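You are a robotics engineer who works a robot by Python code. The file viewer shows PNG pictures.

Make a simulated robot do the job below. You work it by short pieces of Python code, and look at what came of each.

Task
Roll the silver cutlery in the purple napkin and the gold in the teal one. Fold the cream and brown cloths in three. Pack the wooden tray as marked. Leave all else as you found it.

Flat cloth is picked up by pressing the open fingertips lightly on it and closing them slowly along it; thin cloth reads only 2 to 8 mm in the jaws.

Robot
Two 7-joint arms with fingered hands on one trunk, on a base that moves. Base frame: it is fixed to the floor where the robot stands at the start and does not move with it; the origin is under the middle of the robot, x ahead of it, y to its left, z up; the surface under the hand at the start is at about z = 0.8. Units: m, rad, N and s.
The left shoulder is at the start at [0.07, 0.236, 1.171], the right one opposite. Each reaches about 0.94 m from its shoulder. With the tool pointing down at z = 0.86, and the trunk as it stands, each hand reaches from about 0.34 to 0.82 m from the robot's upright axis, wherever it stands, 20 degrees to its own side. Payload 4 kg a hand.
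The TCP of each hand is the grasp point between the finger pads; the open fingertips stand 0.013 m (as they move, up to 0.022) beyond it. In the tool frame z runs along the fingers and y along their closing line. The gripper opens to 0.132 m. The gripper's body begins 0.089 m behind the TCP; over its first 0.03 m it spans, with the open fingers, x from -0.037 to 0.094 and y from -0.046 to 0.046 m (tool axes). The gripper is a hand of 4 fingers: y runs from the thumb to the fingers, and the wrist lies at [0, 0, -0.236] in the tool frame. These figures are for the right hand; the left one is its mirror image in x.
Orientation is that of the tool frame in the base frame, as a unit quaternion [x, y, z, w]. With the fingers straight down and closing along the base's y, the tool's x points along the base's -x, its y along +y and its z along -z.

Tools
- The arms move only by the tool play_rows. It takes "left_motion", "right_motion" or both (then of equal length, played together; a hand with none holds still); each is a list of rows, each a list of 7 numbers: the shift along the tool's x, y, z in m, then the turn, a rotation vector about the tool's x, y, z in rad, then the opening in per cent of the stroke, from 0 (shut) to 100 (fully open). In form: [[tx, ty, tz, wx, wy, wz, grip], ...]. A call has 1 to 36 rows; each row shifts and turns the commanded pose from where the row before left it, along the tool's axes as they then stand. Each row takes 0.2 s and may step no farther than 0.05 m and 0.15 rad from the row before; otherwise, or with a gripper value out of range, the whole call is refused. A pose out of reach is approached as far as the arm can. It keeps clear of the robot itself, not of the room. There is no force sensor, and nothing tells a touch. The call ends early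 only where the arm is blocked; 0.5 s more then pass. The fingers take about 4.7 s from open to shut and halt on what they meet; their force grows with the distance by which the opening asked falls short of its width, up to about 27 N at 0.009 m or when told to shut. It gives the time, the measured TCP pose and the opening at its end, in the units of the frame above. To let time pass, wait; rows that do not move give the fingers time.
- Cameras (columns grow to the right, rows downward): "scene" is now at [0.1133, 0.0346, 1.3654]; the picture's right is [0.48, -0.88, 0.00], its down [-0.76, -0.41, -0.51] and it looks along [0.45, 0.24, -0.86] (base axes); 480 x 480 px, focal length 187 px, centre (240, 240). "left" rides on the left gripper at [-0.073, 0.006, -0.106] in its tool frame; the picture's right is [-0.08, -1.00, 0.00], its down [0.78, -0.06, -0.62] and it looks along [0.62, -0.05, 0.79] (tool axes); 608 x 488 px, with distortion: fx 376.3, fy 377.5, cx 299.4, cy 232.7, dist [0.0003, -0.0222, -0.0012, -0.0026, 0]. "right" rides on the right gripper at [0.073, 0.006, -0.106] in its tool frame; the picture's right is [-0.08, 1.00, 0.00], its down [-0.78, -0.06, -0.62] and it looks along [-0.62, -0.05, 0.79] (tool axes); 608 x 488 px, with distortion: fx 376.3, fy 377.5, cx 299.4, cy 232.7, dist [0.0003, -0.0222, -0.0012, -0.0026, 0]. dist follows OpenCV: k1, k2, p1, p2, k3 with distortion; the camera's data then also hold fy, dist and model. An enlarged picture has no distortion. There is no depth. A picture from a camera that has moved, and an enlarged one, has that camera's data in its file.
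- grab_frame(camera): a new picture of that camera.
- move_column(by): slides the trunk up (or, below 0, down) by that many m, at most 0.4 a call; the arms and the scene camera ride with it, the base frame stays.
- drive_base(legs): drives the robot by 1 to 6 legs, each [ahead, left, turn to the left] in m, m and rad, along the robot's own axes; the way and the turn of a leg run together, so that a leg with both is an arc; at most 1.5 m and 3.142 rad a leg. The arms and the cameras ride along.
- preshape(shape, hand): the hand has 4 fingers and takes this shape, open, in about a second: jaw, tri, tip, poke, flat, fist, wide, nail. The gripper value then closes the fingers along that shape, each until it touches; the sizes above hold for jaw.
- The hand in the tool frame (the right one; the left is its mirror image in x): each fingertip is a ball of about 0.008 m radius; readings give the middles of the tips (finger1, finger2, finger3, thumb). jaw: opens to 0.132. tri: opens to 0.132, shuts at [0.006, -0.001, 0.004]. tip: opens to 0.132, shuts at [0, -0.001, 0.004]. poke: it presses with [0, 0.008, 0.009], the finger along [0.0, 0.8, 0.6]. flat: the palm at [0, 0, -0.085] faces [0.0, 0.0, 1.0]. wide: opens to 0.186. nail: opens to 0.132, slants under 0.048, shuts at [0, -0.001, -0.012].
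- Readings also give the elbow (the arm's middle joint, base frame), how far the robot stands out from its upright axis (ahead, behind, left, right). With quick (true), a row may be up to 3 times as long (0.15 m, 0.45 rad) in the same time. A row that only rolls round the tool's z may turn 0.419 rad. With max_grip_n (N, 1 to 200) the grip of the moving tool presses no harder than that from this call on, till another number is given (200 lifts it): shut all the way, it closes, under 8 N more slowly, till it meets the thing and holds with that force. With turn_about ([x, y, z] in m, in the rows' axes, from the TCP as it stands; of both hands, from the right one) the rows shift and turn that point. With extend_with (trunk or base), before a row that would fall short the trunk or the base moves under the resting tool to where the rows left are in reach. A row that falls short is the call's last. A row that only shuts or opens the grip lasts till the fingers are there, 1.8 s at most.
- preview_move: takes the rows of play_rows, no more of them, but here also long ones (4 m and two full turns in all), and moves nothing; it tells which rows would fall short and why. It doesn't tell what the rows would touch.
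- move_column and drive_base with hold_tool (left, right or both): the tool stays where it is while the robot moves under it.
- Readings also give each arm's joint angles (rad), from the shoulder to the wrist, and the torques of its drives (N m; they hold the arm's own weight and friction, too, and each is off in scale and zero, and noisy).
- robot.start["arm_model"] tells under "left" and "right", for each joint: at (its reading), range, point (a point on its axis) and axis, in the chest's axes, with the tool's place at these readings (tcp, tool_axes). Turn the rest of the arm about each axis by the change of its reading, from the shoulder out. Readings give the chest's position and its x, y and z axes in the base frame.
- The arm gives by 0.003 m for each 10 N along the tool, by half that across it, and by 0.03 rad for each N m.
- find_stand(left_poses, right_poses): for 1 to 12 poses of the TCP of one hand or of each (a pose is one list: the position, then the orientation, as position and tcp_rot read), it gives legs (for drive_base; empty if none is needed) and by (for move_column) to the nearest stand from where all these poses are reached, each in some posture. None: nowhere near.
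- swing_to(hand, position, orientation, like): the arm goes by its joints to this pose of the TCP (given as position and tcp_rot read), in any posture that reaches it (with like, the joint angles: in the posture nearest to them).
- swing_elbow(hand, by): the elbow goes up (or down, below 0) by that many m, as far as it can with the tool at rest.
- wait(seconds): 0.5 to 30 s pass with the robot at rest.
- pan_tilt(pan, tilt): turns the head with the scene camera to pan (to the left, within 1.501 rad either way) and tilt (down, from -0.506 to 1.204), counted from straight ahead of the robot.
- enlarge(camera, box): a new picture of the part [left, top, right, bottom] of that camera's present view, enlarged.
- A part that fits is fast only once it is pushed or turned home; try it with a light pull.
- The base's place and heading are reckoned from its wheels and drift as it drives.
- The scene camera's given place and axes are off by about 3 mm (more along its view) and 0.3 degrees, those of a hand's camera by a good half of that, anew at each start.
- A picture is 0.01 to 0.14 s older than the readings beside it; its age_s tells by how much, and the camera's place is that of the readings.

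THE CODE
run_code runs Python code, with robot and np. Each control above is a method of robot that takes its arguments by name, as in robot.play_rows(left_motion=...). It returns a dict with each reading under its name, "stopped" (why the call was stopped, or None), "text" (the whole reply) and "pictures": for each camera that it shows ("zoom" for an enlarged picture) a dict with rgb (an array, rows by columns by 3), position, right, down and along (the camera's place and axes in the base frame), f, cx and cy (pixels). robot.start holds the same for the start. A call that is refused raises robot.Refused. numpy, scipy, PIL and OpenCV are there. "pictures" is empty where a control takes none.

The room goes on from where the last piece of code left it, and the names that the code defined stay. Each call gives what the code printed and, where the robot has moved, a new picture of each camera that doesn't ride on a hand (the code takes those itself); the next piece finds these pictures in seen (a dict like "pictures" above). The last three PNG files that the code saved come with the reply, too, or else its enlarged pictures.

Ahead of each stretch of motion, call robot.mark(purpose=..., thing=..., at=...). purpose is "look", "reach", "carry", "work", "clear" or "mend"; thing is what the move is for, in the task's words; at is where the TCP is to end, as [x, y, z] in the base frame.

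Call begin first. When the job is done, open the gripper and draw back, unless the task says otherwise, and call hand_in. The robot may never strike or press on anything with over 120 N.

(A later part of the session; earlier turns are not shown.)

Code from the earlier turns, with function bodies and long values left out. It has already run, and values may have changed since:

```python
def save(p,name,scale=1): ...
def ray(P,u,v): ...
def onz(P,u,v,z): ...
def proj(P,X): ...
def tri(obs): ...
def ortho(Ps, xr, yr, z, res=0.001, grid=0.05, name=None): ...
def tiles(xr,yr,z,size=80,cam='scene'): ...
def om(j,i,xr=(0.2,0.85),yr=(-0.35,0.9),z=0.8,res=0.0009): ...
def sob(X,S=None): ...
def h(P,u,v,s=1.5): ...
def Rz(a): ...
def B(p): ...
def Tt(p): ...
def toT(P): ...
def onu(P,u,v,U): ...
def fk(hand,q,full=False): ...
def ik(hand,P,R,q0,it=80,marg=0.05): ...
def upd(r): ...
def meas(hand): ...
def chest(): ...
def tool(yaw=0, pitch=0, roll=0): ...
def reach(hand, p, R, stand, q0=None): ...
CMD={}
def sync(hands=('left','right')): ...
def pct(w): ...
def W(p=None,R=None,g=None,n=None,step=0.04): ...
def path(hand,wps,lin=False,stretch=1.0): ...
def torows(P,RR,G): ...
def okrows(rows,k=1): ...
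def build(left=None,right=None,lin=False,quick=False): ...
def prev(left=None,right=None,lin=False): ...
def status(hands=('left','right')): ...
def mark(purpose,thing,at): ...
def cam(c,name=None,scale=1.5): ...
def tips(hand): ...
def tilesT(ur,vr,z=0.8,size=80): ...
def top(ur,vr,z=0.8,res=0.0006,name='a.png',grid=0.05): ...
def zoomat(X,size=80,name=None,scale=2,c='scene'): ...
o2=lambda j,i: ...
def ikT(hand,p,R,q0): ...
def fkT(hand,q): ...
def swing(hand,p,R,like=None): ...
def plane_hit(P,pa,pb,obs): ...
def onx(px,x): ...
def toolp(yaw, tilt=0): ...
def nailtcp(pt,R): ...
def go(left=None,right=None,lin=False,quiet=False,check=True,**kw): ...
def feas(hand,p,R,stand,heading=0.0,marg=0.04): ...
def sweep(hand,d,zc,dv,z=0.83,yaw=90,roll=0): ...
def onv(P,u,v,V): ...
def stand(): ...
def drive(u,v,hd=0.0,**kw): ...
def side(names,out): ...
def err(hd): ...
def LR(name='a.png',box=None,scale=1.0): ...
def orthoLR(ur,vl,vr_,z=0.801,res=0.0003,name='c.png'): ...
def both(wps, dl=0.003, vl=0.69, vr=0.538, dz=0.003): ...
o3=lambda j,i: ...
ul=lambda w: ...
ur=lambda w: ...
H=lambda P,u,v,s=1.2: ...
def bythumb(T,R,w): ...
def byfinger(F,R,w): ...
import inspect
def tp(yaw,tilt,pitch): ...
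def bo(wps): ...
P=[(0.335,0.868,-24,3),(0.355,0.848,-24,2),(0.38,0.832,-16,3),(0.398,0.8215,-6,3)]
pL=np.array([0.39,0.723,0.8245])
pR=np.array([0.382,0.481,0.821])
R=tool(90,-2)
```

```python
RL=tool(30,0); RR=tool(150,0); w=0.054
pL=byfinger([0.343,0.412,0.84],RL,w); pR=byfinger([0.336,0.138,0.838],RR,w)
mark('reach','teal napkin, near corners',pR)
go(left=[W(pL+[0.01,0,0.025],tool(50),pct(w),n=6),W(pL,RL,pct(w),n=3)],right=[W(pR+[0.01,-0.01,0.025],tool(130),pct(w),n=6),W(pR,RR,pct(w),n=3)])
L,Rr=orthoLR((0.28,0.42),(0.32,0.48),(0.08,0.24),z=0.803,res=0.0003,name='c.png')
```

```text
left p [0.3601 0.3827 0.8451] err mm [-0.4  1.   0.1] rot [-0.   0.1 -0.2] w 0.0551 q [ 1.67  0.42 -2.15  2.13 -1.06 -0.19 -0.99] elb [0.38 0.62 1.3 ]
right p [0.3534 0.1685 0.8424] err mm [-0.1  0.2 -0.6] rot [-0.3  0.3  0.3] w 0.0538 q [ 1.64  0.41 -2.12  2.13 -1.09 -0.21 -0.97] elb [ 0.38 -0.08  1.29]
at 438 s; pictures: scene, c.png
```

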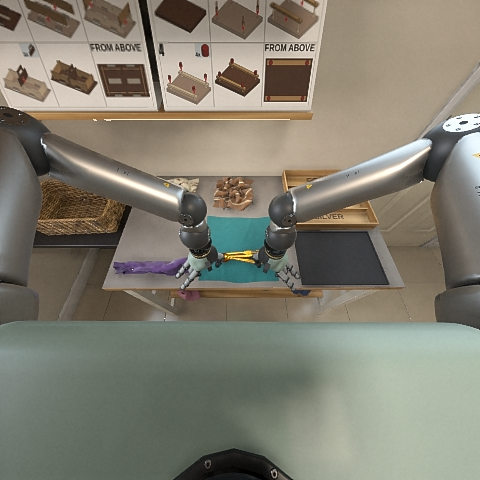

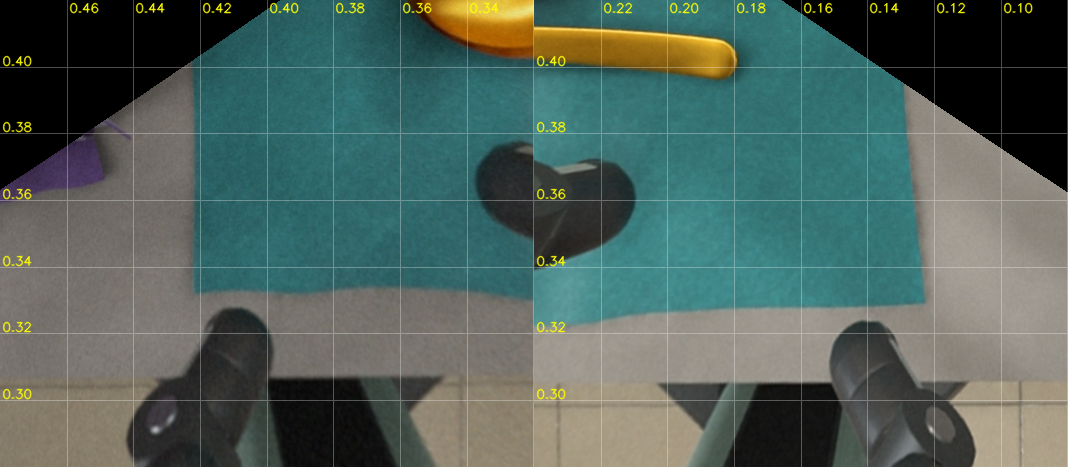

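```python
RL=tool(28,0); RR=tool(152,0); w=0.06
pL=byfinger([0.340,0.414,0.8082],RL,w); pR=byfinger([0.3365,0.1315,0.8058],RR,w)
mark('work','teal napkin, pinch the near corners',pR)
go(left=[W(pL+[0,0,0.01],RL,pct(w),n=3),W(pL,RL,n=2)],right=[W(pR+[0,0,0.01],RR,pct(w),n=3),W(pR,RR,n=2)])
print(tips('left').round(4),tips('right').round(4))
LR('a.png')
go(left=[W(pL+RL@[0,-0.007,0],RL,pct(0.035),n=7)],right=[W(pR+RR@[0,-0.007,0],RR,pct(0.035),n=7)])
print(tips('left').round(4),tips('right').round(4))
LR('b.png')
```

```text
left p [0.3581 0.381  0.8153] err mm [0.3 0.6 2.1] rot [-0.2 -0.  -0.1] w 0.0598 q [ 1.61  0.4  -2.18  2.08 -1.02 -0.25 -1.06] elb [0.38 0.62 1.28]
right p [0.3545 0.166  0.8126] err mm [0.1 1.  1.8] rot [-0.2  0.1  0. ] w 0.0596 q [ 1.58  0.4  -2.15  2.07 -1.05 -0.26 -1.06] elb [ 0.38 -0.08  1.27]
[[0.33   0.482  0.826 ]
 [0.3401 0.4144 0.8105]
 [0.2901 0.4588 0.8258]
 [0.3768 0.3467 0.8124]] [[0.3293 0.0682 0.8218]
 [0.3361 0.1325 0.8071]
 [0.2861 0.0856 0.8252]
 [0.373  0.2003 0.8082]]
left p [0.3615 0.3732 0.8154] err mm [ 0.4 -1.1  2.2] rot [-0.4 -0.2 -0.1] w 0.0257 q [ 1.6   0.39 -2.17  2.06 -1.02 -0.24 -1.06] elb [0.39 0.62 1.28]
right p [0.358  0.1717 0.8123] err mm [0.4 0.4 1.5] rot [ 0.1 -0.1  0. ] w 0.0371 q [ 1.57  0.39 -2.14  2.06 -1.05 -0.26 -1.06] elb [ 0.38 -0.07  1.27]
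[[0.3375 0.4676 0.8204]
 [0.3536 0.3887 0.811 ]
 [0.2965 0.4463 0.8202]
 [0.3729 0.3543 0.813 ]] [[0.3301 0.0712 0.8239]
 [0.3456 0.1487 0.8066]
 [0.2903 0.0918 0.824 ]
 [0.3703 0.1955 0.8094]]
at 447 s; pictures: scene, a.png, b.png
```

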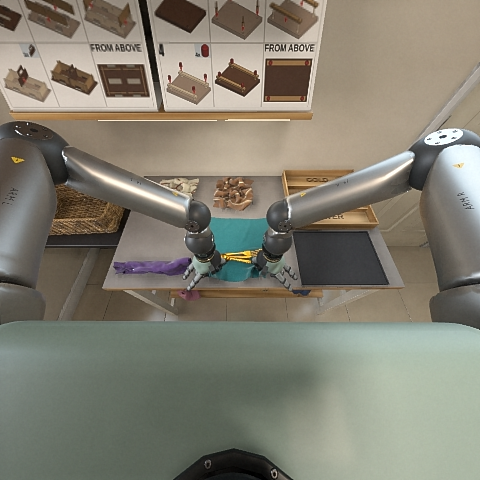

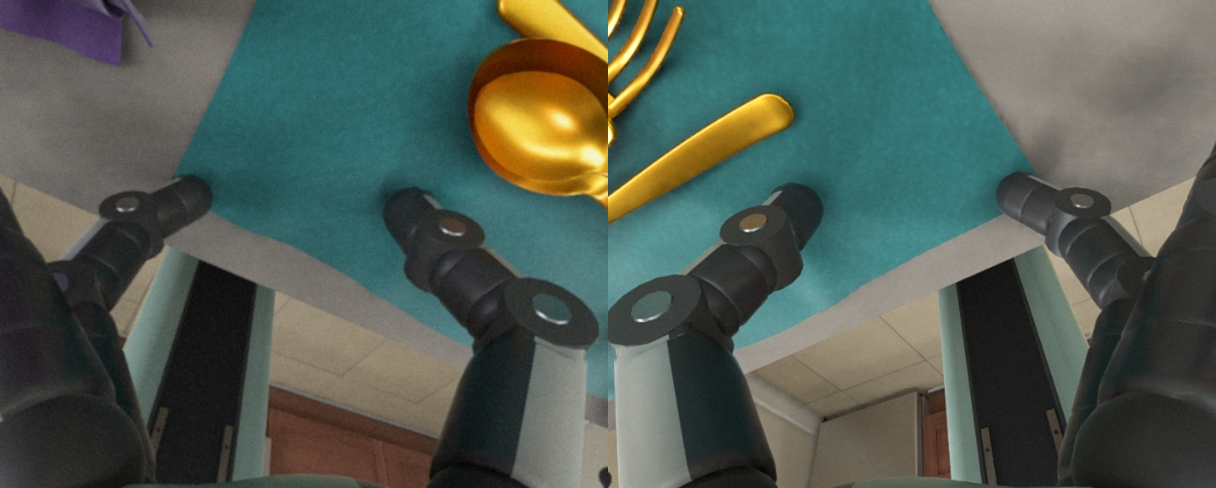

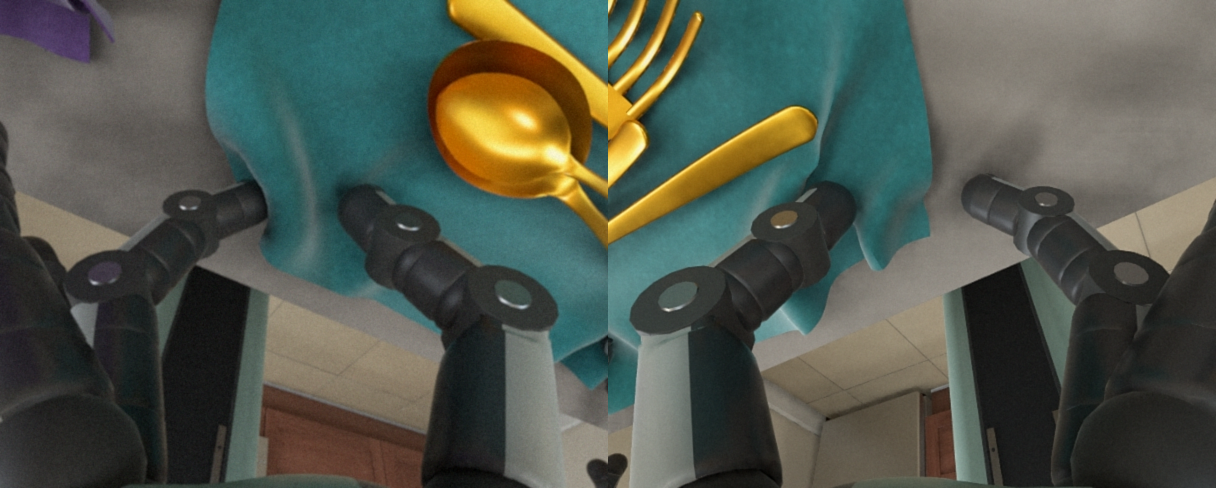

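```python
Z=LR('a.png',box=[130,90,430,330],scale=1.0)
L,Rr=orthoLR((0.29,0.43),(0.30,0.46),(0.10,0.26),z=0.803,res=0.0003,name='c.png')
zoomat([0.36,0.275,0.81],100,'z.png',2)
```

```text
at 447 s; pictures: a.png, c.png, z.png
```

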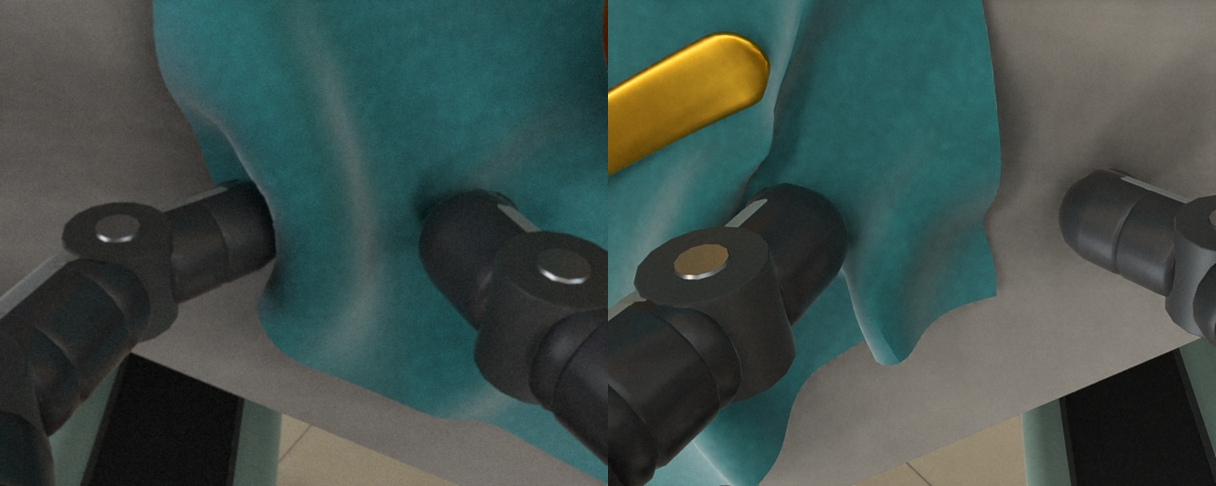

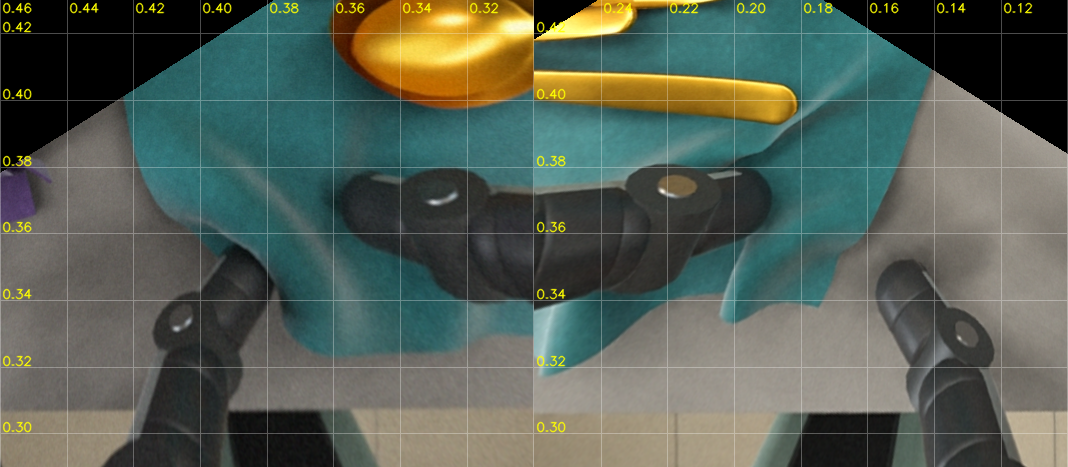

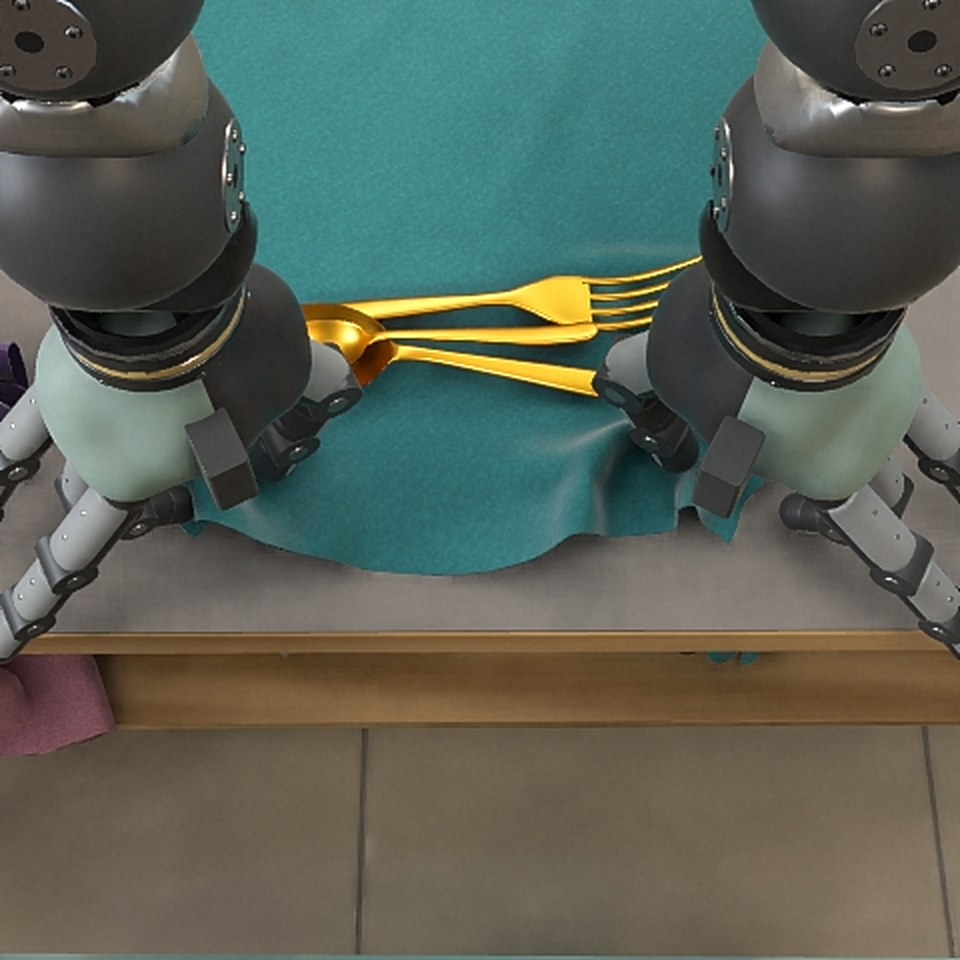

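```python
RR2=tool(168,0); w=0.034
pR2=byfinger([0.344,0.176,0.8065],RR2,w)
pR=CMD['right'][0]; pL=CMD['left'][0]
go(left=[W(pL+RL@[0,-0.002,0],RL,0,n=6),W(n=2)],
   right=[W(pR+[0,0.002,0.014],RR,pct(w),n=2),W(pR2+[0,0,0.014],RR2,pct(w),n=3),W(pR2,RR2,pct(w),n=3)])
LR('a.png')
go(right=[W(pR2+RR2@[0,-0.005,0],RR2,0,n=7),W(n=2)])
LR('b.png')
pL=CMD['left'][0]; pR=CMD['right'][0]
go(left=[W(pL+[0.003,0.008,0.022],RL,n=3)],right=[W(pR+[0.003,-0.018,0.022],RR2,n=3)])
LR('c.png')
```

```text
left p [0.3615 0.3732 0.8143] err mm [-0.6  0.7  1.1] rot [-0.2 -0.  -0.1] w 0.0134 q [ 1.62  0.37 -2.19  2.06 -1.   -0.23 -1.04] elb [0.39 0.61 1.28]
right p [0.3491 0.2011 0.8127] err mm [-0.1  0.7  1.2] rot [0.  0.1 0.1] w 0.034 q [ 1.59  0.29 -2.15  2.04 -1.04 -0.24 -1.25] elb [ 0.39 -0.04  1.27]
right p [0.3498 0.206  0.8116] err mm [-0.4  0.6  0.1] rot [0.1 0.1 0.1] w 0.0066 q [ 1.58  0.28 -2.15  2.03 -1.04 -0.23 -1.25] elb [ 0.39 -0.03  1.27]
left p [0.3648 0.3804 0.8345] err mm [-0.3 -0.1 -0.7] rot [-0.2  0.2 -0.1] w 0.0116 q [ 1.66  0.4  -2.17  2.1  -1.03 -0.2  -1.04] elb [0.39 0.62 1.3 ]
right p [0.353  0.1883 0.8335] err mm [-0.2  0.9 -0. ] rot [0.1 0.1 0.1] w 0.0066 q [ 1.64  0.34 -2.14  2.09 -1.06 -0.21 -1.26] elb [ 0.39 -0.05  1.29]
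at 455 s; pictures: scene, a.png, b.png, c.png
```

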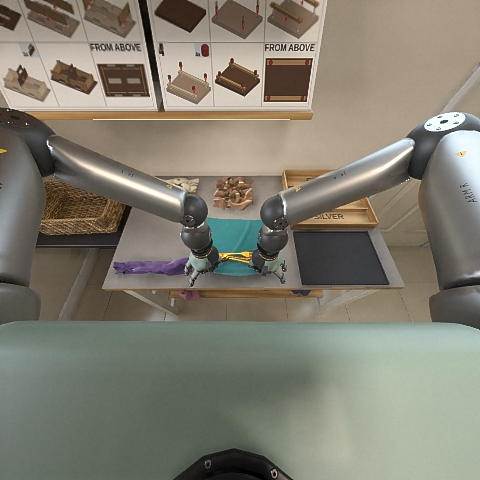

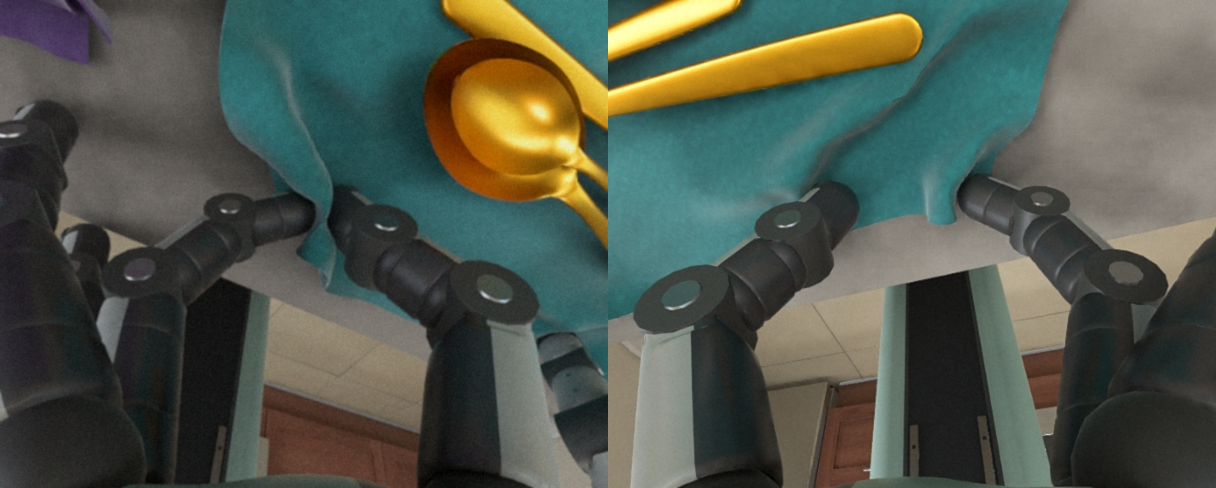

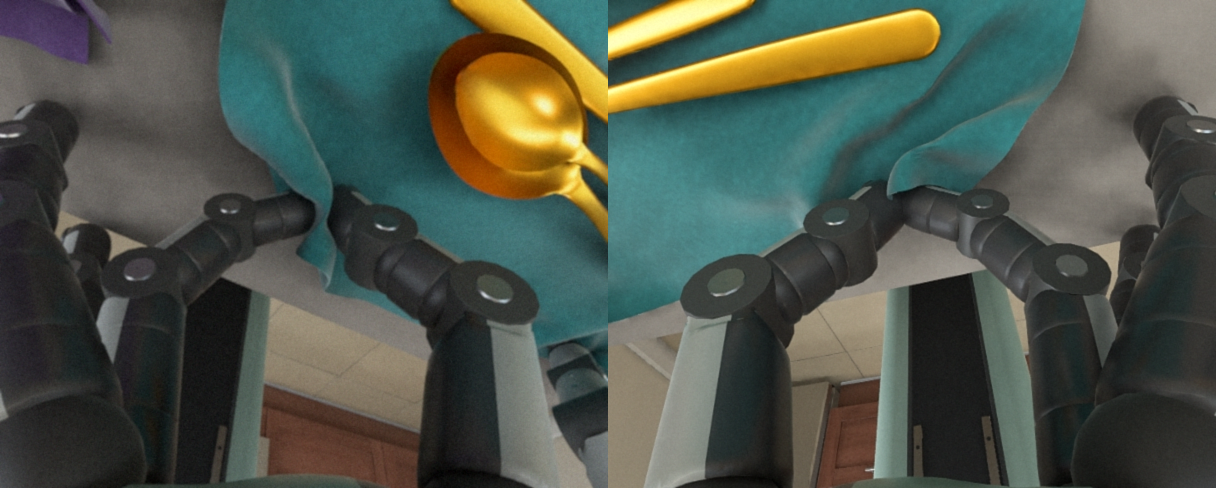

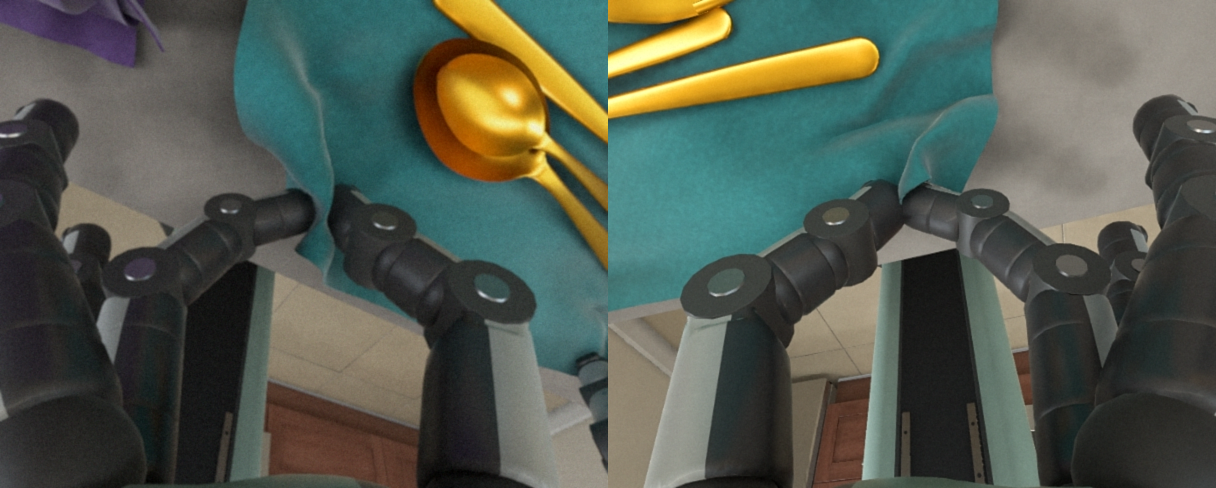

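```python
mark('work','teal napkin, fold the near edge over the cutlery',[0.49,0.172,0.835])
l=[W([0.385,0.384,0.858],tp(20,0,-6),n=3),W([0.41,0.386,0.871],tp(12,0,-12),n=3),W([0.44,0.387,0.864],tp(4,0,-18),n=3)]
r=[W([0.38,0.178,0.868],tp(170,0,-6),n=3),W([0.42,0.173,0.892],tp(174,0,-12),n=3),W([0.46,0.172,0.88],tp(178,0,-18),n=3)]
go(left=l,right=r)
LR('a.png')
zoomat([0.43,0.275,0.82],100,'z.png',2)
```

```text
left p [0.441  0.3841 0.865 ] err mm [ 1.  -2.9  1. ] rot [-0.6  0.3  0.1] w 0.0094 q [ 1.73  0.31 -2.19  1.62 -1.07  0.43 -1.79] elb [0.39 0.59 1.32]
right p [0.4595 0.1767 0.8802] err mm [-0.5  4.7  0.2] rot [ 0.3  0.2 -0.2] w 0.006 q [ 1.72  0.27 -2.14  1.53 -1.15  0.46 -1.87] elb [ 0.39 -0.03  1.32]
at 458 s; pictures: scene, a.png, z.png
```

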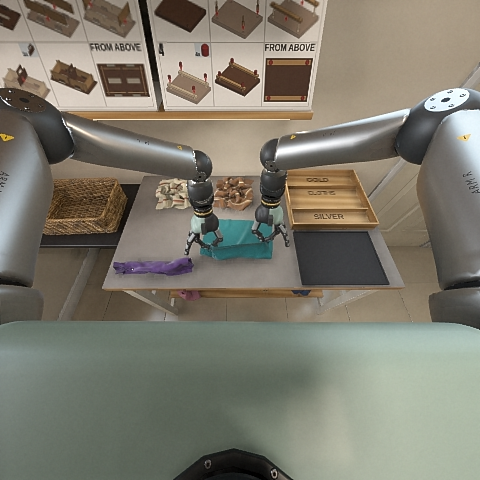

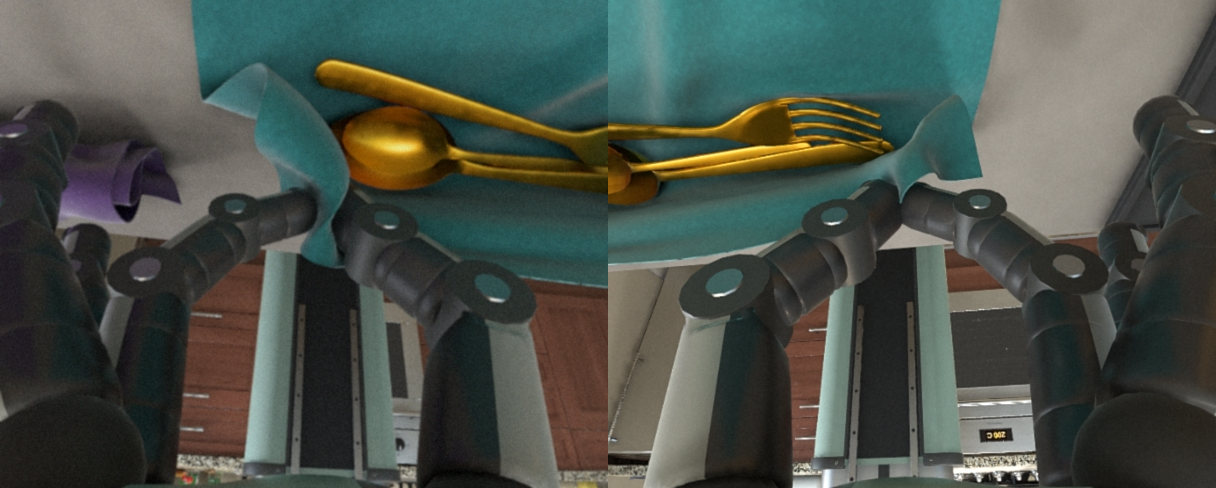

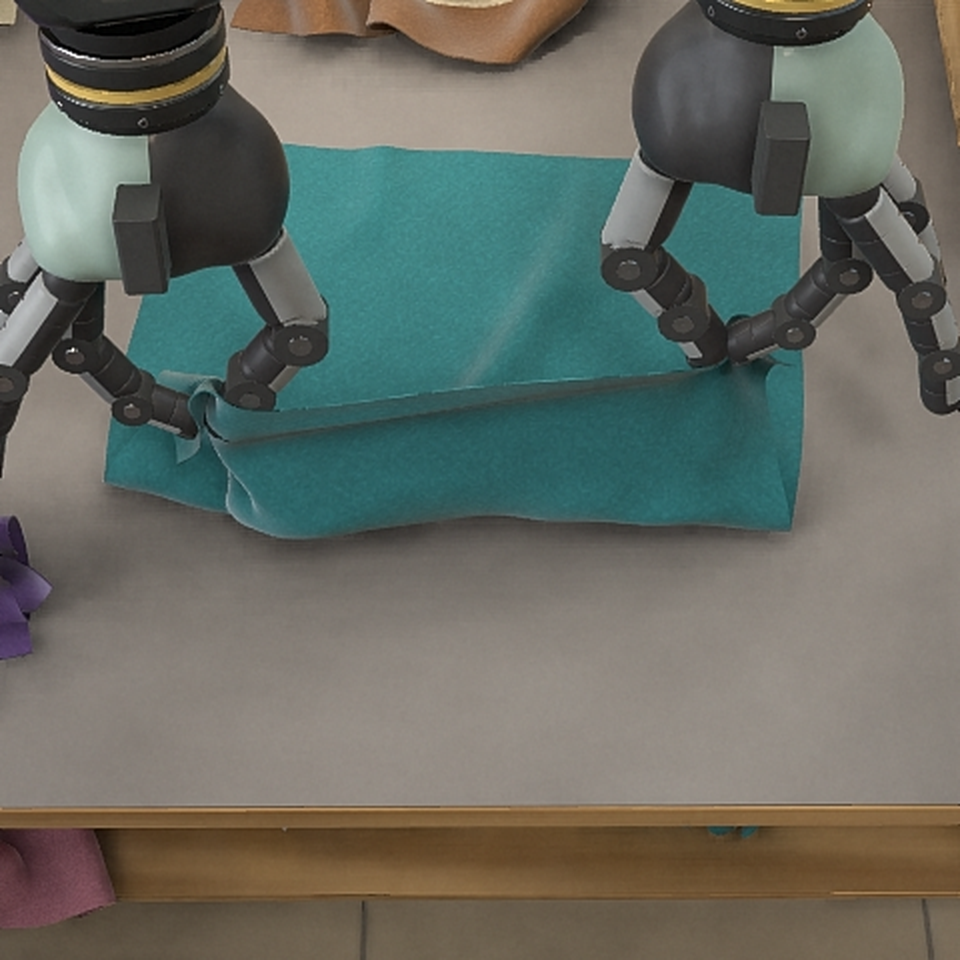

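```python
L=cam('left'); Rr=cam('right')
print(onz(L,320,72,0.808).round(3),onz(L,570,140,0.812).round(3),onz(L,345,150,0.815).round(3))
print(onz(Rr,272,115,0.822).round(3),onz(Rr,190,100,0.812).round(3),onz(Rr,283,148,0.81).round(3))
l=[W([0.47,0.384,0.853],tp(0,1,-22),n=3),W([0.492,0.384,0.833],tp(-4,3,-25),n=3)]
r=[W([0.487,0.176,0.86],tp(180,1,-22),n=3),W([0.503,0.176,0.831],tp(183,3,-25),n=3)]
go(left=l,right=r)
LR('a.png')
zoomat([0.46,0.275,0.82],100,'z.png',2)
```

```text
[0.456 0.38  0.808] [0.445 0.263 0.812] [0.423 0.362 0.815]
[0.454 0.189 0.822] [0.459 0.225 0.812] [0.422 0.188 0.81 ]
left p [0.4926 0.383  0.8333] err mm [ 0.6 -1.   0.3] rot [-0.6  0.3  0.3] w 0.0094 q [ 1.61  0.06 -2.33  1.11 -1.16  0.71 -2.2 ] elb [0.4  0.51 1.28]
right p [0.5034 0.1801 0.8309] err mm [ 0.4  4.1 -0.1] rot [ 0.3  0.1 -0.1] w 0.006 q [ 1.59 -0.02 -2.36  0.99 -1.18  0.78 -2.22] elb [0.4  0.07 1.27]
at 463 s; pictures: scene, a.png, z.png
```

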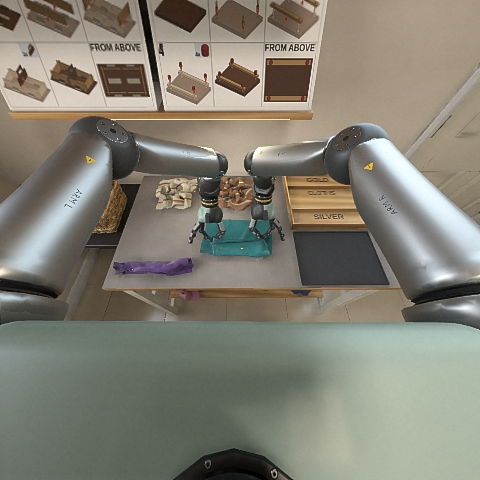

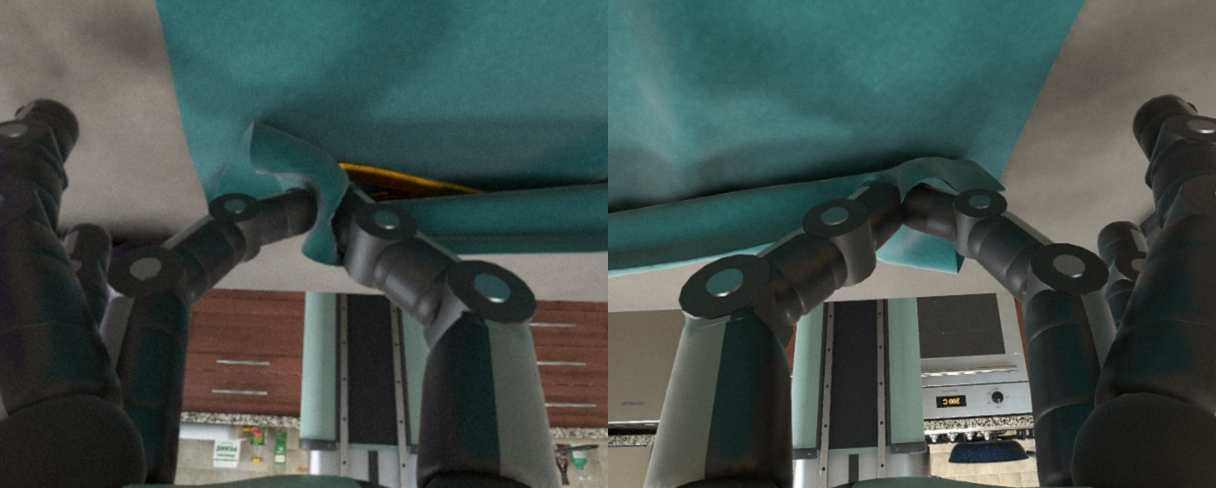

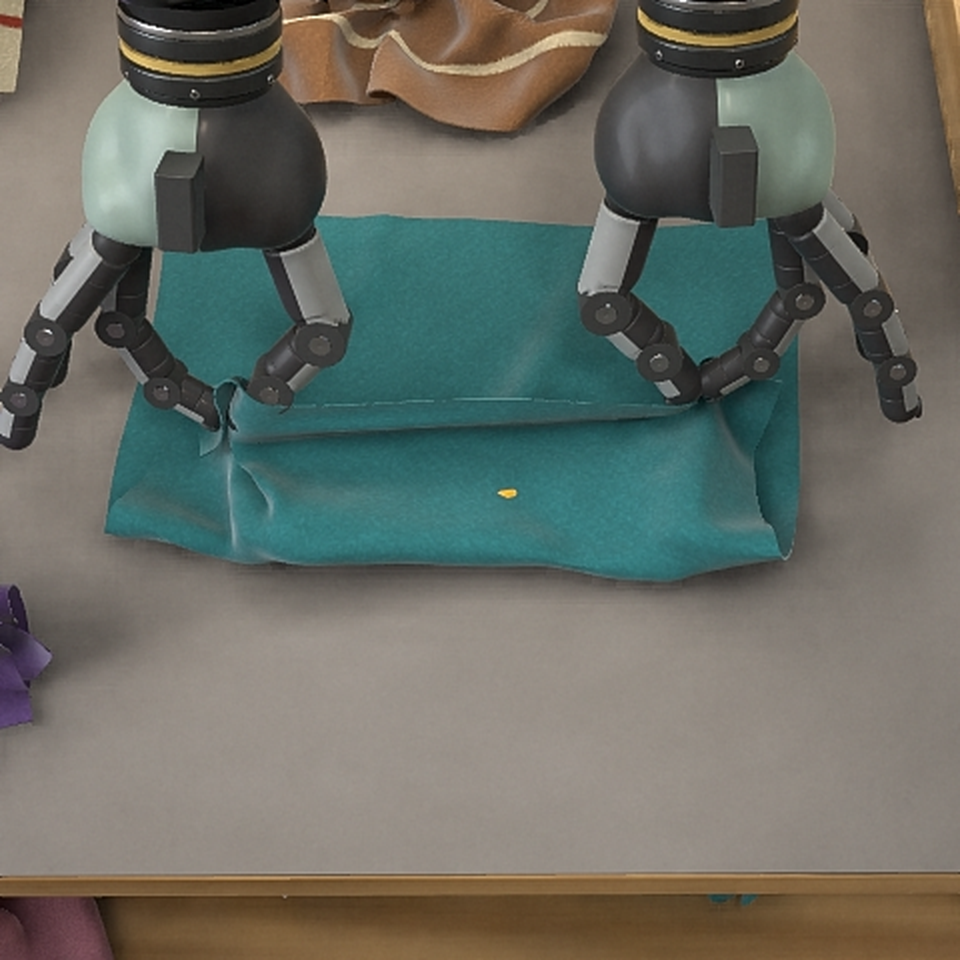

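```python
pL=CMD['left'][0]; pR=CMD['right'][0]
mark('clear','teal napkin, near edge',pR+[0.02,0,0.04])
go(left=[W(pL+[0,0.004,-0.003],None,pct(0.03),n=6),W(pL+[0.02,0.006,0.04],tp(-8,0,-15),pct(0.045),n=3)],
   right=[W(pR+[0,-0.003,-0.003],None,pct(0.03),n=6),W(pR+[0.02,-0.006,0.04],tp(188,0,-15),pct(0.045),n=3)],quiet=True)
RL=tool(-28,0); RR=tool(210,0); w=0.06
pL=byfinger([0.629,0.407,0.84],RL,w); pR=byfinger([0.624,0.131,0.84],RR,w)
mark('reach','teal napkin, far corners',pR)
go(left=[W(pL+[-0.02,0,0.02],tool(-22,-4),pct(w),n=3),W(pL,RL,pct(w),n=3)],right=[W(pR+[-0.02,0,0.03],tool(204,-4),pct(w),n=3),W(pR,RR,pct(w),n=3)])
L,Rr=orthoLR((0.54,0.68),(0.32,0.48),(0.04,0.22),z=0.803,res=0.0003,name='c.png')
top((0.36,0.70),(0.03,0.50),0.805,0.0005,'top.png',0.02)
print(tips('right').round(3))
```

```text
left p [0.6112 0.3742 0.8444] err mm [ 0.   0.8 -0.6] rot [ 0.1 -0.  -0.1] w 0.0592 q [ 1.68  0.12 -2.29  1.16 -0.94  0.36 -2.51] elb [0.4  0.53 1.3 ]
right p [0.6047 0.1641 0.8443] err mm [-0.3  0.2 -0.7] rot [0.1 0.1 0.2] w 0.058 q [ 1.7   0.14 -2.31  1.2  -0.92  0.36 -2.53] elb [0.4  0.01 1.31]
[[0.676 0.088 0.855]
 [0.624 0.132 0.838]
 [0.636 0.064 0.856]
 [0.586 0.198 0.84 ]]
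at 469 s; pictures: scene, c.png, top.png
```

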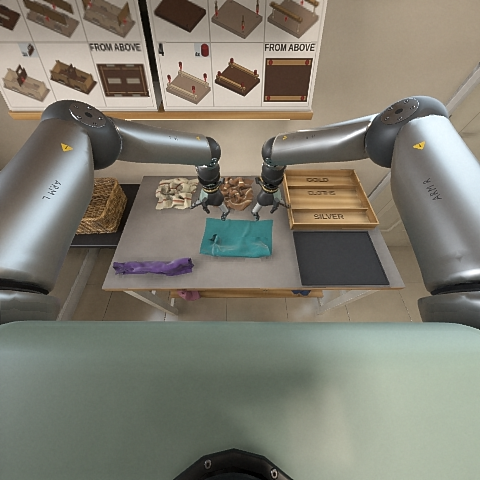

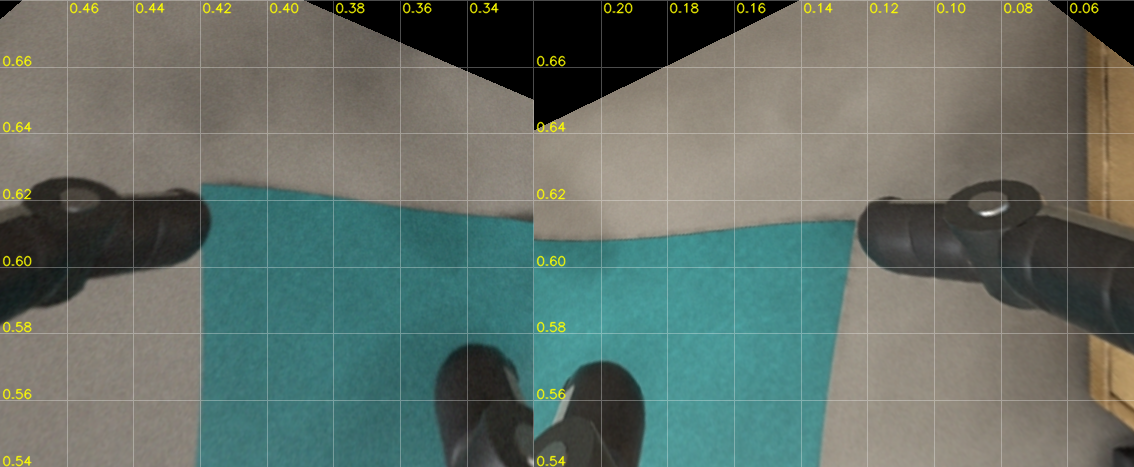

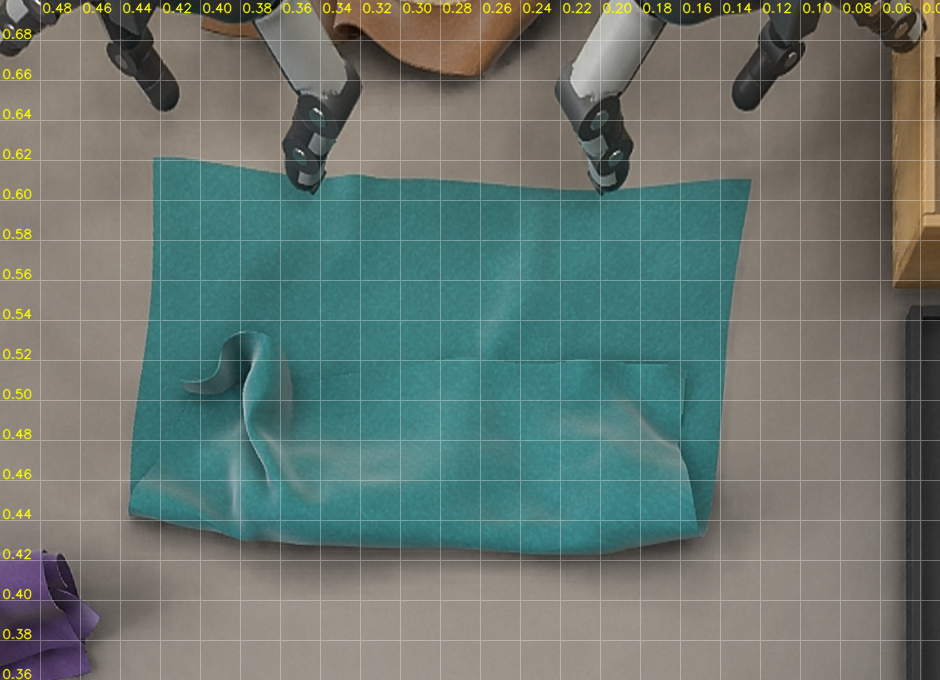

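```python
RL=tool(-32,0); RR=tool(213,0); w=0.06
pL=byfinger([0.617,0.412,0.8078],RL,w); pR=byfinger([0.606,0.133,0.806],RR,w)
mark('work','teal napkin, pinch the far corners',pR)
go(left=[W(pL+[0,0,0.01],RL,pct(w),n=3),W(pL,RL,n=2)],right=[W(pR+[0,0,0.01],RR,pct(w),n=3),W(pR,RR,n=2)])
print(tips('left').round(4),tips('right').round(4))
LR('a.png')
go(left=[W(pL+RL@[0,-0.009,0],RL,0,n=13),W(n=2)],right=[W(pR+RR@[0,-0.009,0],RR,0,n=13),W(n=2)],lin=True)
print(tips('left').round(4),tips('right').round(4))
LR('b.png')
```

```text
left p [0.5975 0.3799 0.8156] err mm [0.6 0.1 2.8] rot [ 0.1 -0.3  0.2] w 0.0598 q [ 1.64  0.13 -2.32  1.18 -0.89  0.31 -2.55] elb [0.4  0.53 1.29]
right p [0.5845 0.1659 0.8125] err mm [-0.8  1.1  1.5] rot [-0.1 -0.  -0.1] w 0.0587 q [ 1.65  0.14 -2.33  1.24 -0.87  0.29 -2.54] elb [0.4  0.01 1.29]
[[0.6711 0.4549 0.8285]
 [0.6172 0.4117 0.8113]
 [0.6311 0.4786 0.8277]
 [0.5769 0.3472 0.812 ]] [[0.6588 0.0936 0.8236]
 [0.6048 0.1339 0.8073]
 [0.6205 0.0671 0.8243]
 [0.564  0.1988 0.808 ]]
left p [0.5924 0.372  0.8152] err mm [ 0.3 -0.2  2.4] rot [-0.3  0.1  0.1] w 0.0082 q [ 1.64  0.13 -2.31  1.2  -0.89  0.31 -2.54] elb [0.4  0.53 1.29]
right p [0.5804 0.1723 0.8129] err mm [ 0.  -0.1  1.9] rot [ 0.   0.  -0.1] w 0.0 q [ 1.65  0.14 -2.32  1.25 -0.87  0.28 -2.53] elb [0.4  0.01 1.29]
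[[0.6528 0.4258 0.8117]
 [0.5936 0.3737 0.8146]
 [0.6134 0.4507 0.8117]
 [0.5855 0.3617 0.8129]] [[0.6535 0.1021 0.8208]
 [0.5844 0.167  0.8068]
 [0.6147 0.0776 0.8208]
 [0.5779 0.1761 0.8101]]
at 479 s; pictures: scene, a.png, b.png
```

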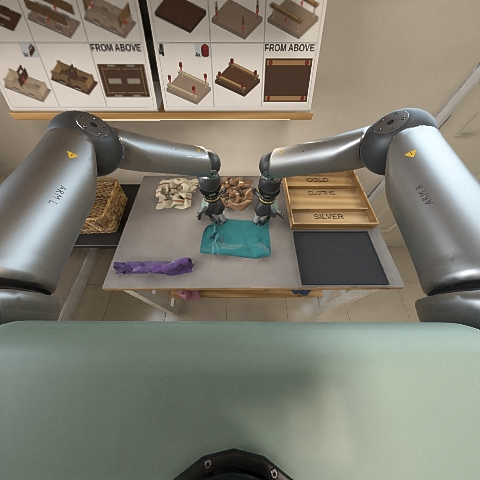

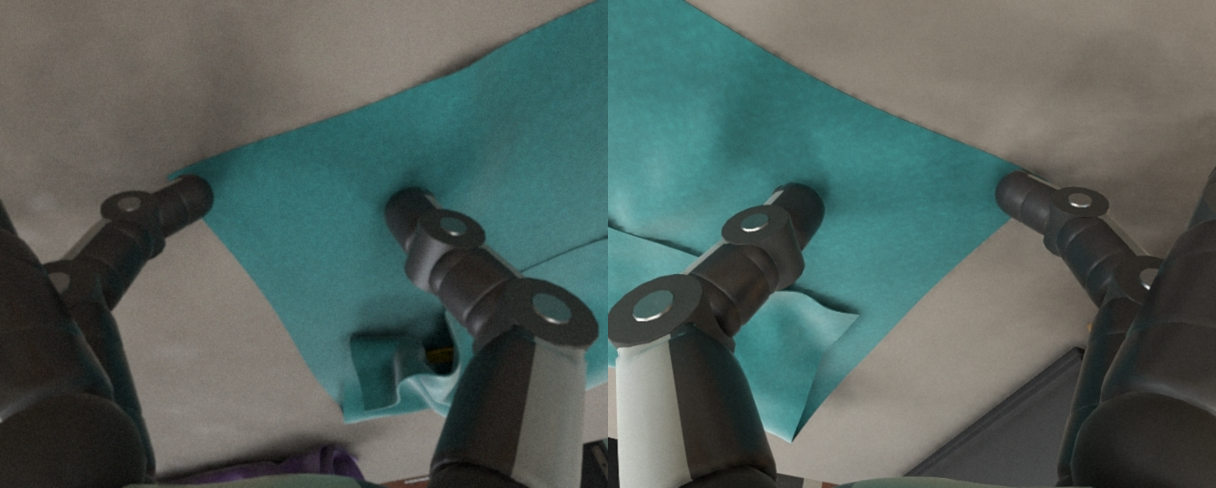

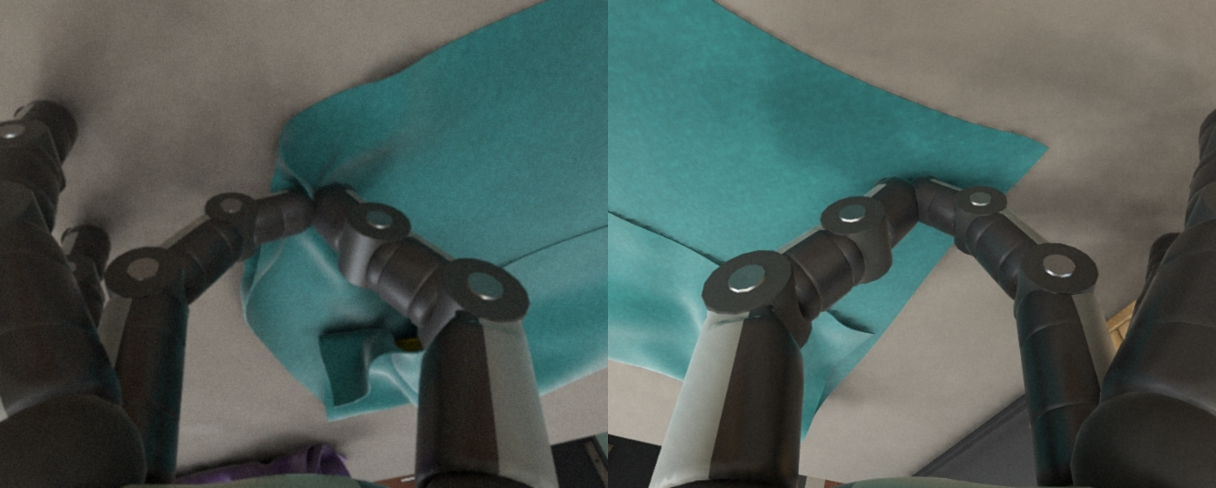

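```python
RR=toolp(210,-1.8); w=0.066
pR2=byfinger([0.606,0.134,0.8048],RR,w)
mark('mend','teal napkin, far right corner',pR2)
go(left=[W(CMD['left'][0]+[0,0.002,0.015],RL,n=3)],
   right=[W(CMD['right'][0]+[0,0,0.012],RR,pct(0.008),n=2),W(pR2+[0,0,0.012],RR,pct(w),n=11),W(n=1),W(pR2,RR,n=2)])
print(tips('right').round(4))
LR('a.png')
go(right=[W(pR2+RR@[0,-0.007,0],RR,pct(0.04),n=7)],lin=True)
print(tips('right').round(4))
LR('b.png')
```

```text
left p [0.5917 0.3749 0.8278] err mm [-0.4  0.7 -0. ] rot [-0.2  0.1  0.2] w 0.0073 q [ 1.66  0.15 -2.3   1.23 -0.91  0.31 -2.54] elb [0.4  0.54 1.3 ]
right p [0.5859 0.1693 0.8127] err mm [ 0.3 -0.1  1.6] rot [-0.5 -0.2  0.1] w 0.065 q [ 1.64  0.15 -2.31  1.22 -0.87  0.31 -2.51] elb [0.4  0.01 1.29]
[[0.6574 0.0918 0.8228]
 [0.6056 0.1349 0.8066]
 [0.6176 0.0695 0.8224]
 [0.5648 0.2066 0.8114]]
right p [0.5814 0.1771 0.8114] err mm [-0.7  1.7  0.1] rot [-0.3 -0.1  0.2] w 0.037 q [ 1.64  0.14 -2.3   1.23 -0.88  0.3  -2.5 ] elb [0.4  0.01 1.29]
[[0.6531 0.0998 0.821 ]
 [0.5931 0.1578 0.8061]
 [0.6134 0.0765 0.8213]
 [0.5663 0.2034 0.8082]]
at 489 s; pictures: scene, a.png, b.png
```

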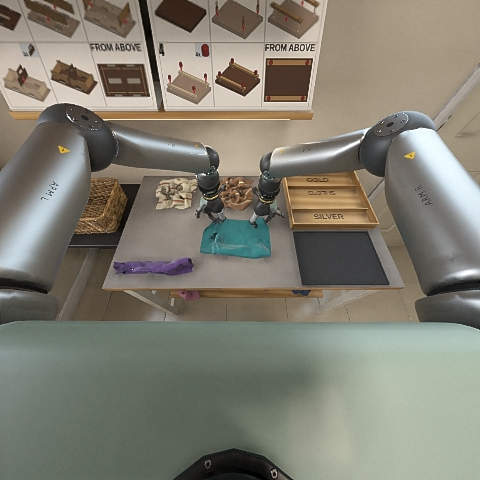

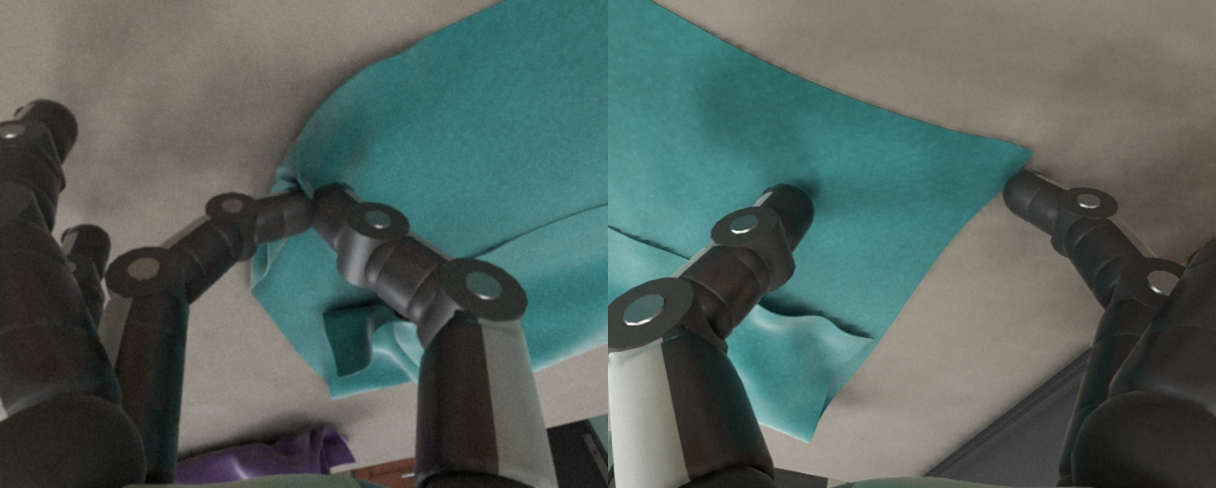

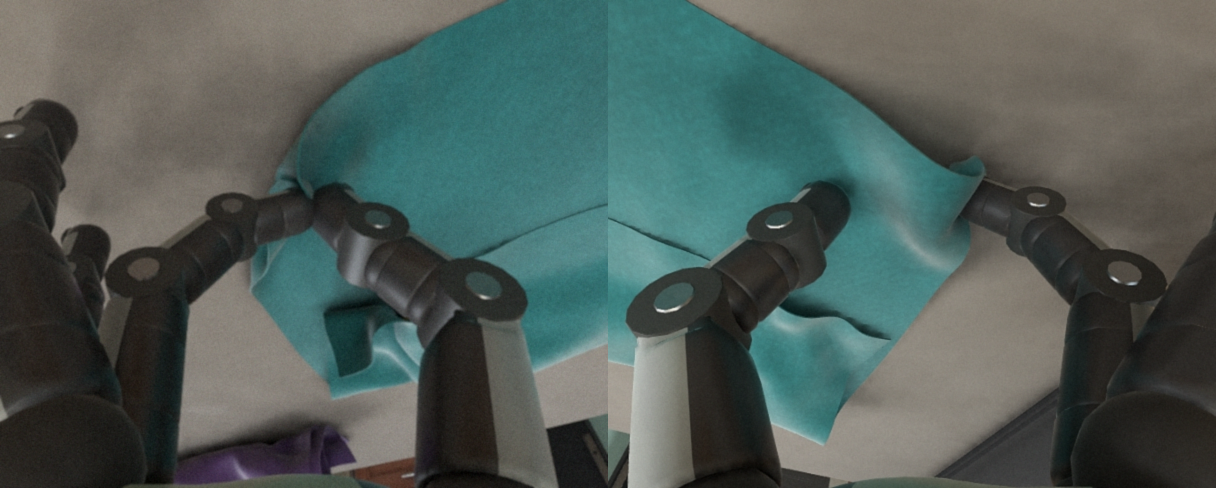

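```python
p=CMD['right'][0]
go(right=[W(p+RR@[0,0.009,0]+[0,0,0.0015],RR,0,n=8),W(n=2)],lin=True)
LR('a.png')
go(left=[W(CMD['left'][0]+[-0.003,0.005,0.012],RL,n=3)],right=[W(CMD['right'][0]+[-0.003,-0.003,0.025],RR,n=3)])
print(tips('left').round(4),tips('right').round(4))
LR('b.png')
zoomat([0.52,0.275,0.82],100,'z.png',2)
```

```text
right p [0.5863 0.1684 0.8115] err mm [-0.3  0.8 -1. ] rot [-0.3  0.   0.1] w 0.0098 q [ 1.64  0.15 -2.31  1.22 -0.87  0.31 -2.52] elb [0.4  0.01 1.29]
left p [0.5889 0.3795 0.8399] err mm [-0.2  0.4  0.1] rot [-0.2  0.1  0.2] w 0.0073 q [ 1.69  0.17 -2.29  1.28 -0.92  0.3  -2.53] elb [0.4  0.55 1.31]
right p [0.583  0.1651 0.837 ] err mm [-0.6  0.5 -0.5] rot [-0.3 -0.1  0.1] w 0.0097 q [ 1.69  0.18 -2.29  1.29 -0.9   0.31 -2.5 ] elb [ 0.4 -0.   1.3]
[[0.6492 0.4335 0.8365]
 [0.5902 0.3823 0.8402]
 [0.6097 0.4583 0.8366]
 [0.582  0.3693 0.8375]] [[0.6415 0.1091 0.8302]
 [0.5836 0.1636 0.8369]
 [0.6024 0.0862 0.8311]
 [0.5765 0.1761 0.8356]]
at 494 s; pictures: scene, a.png, b.png, z.png
```

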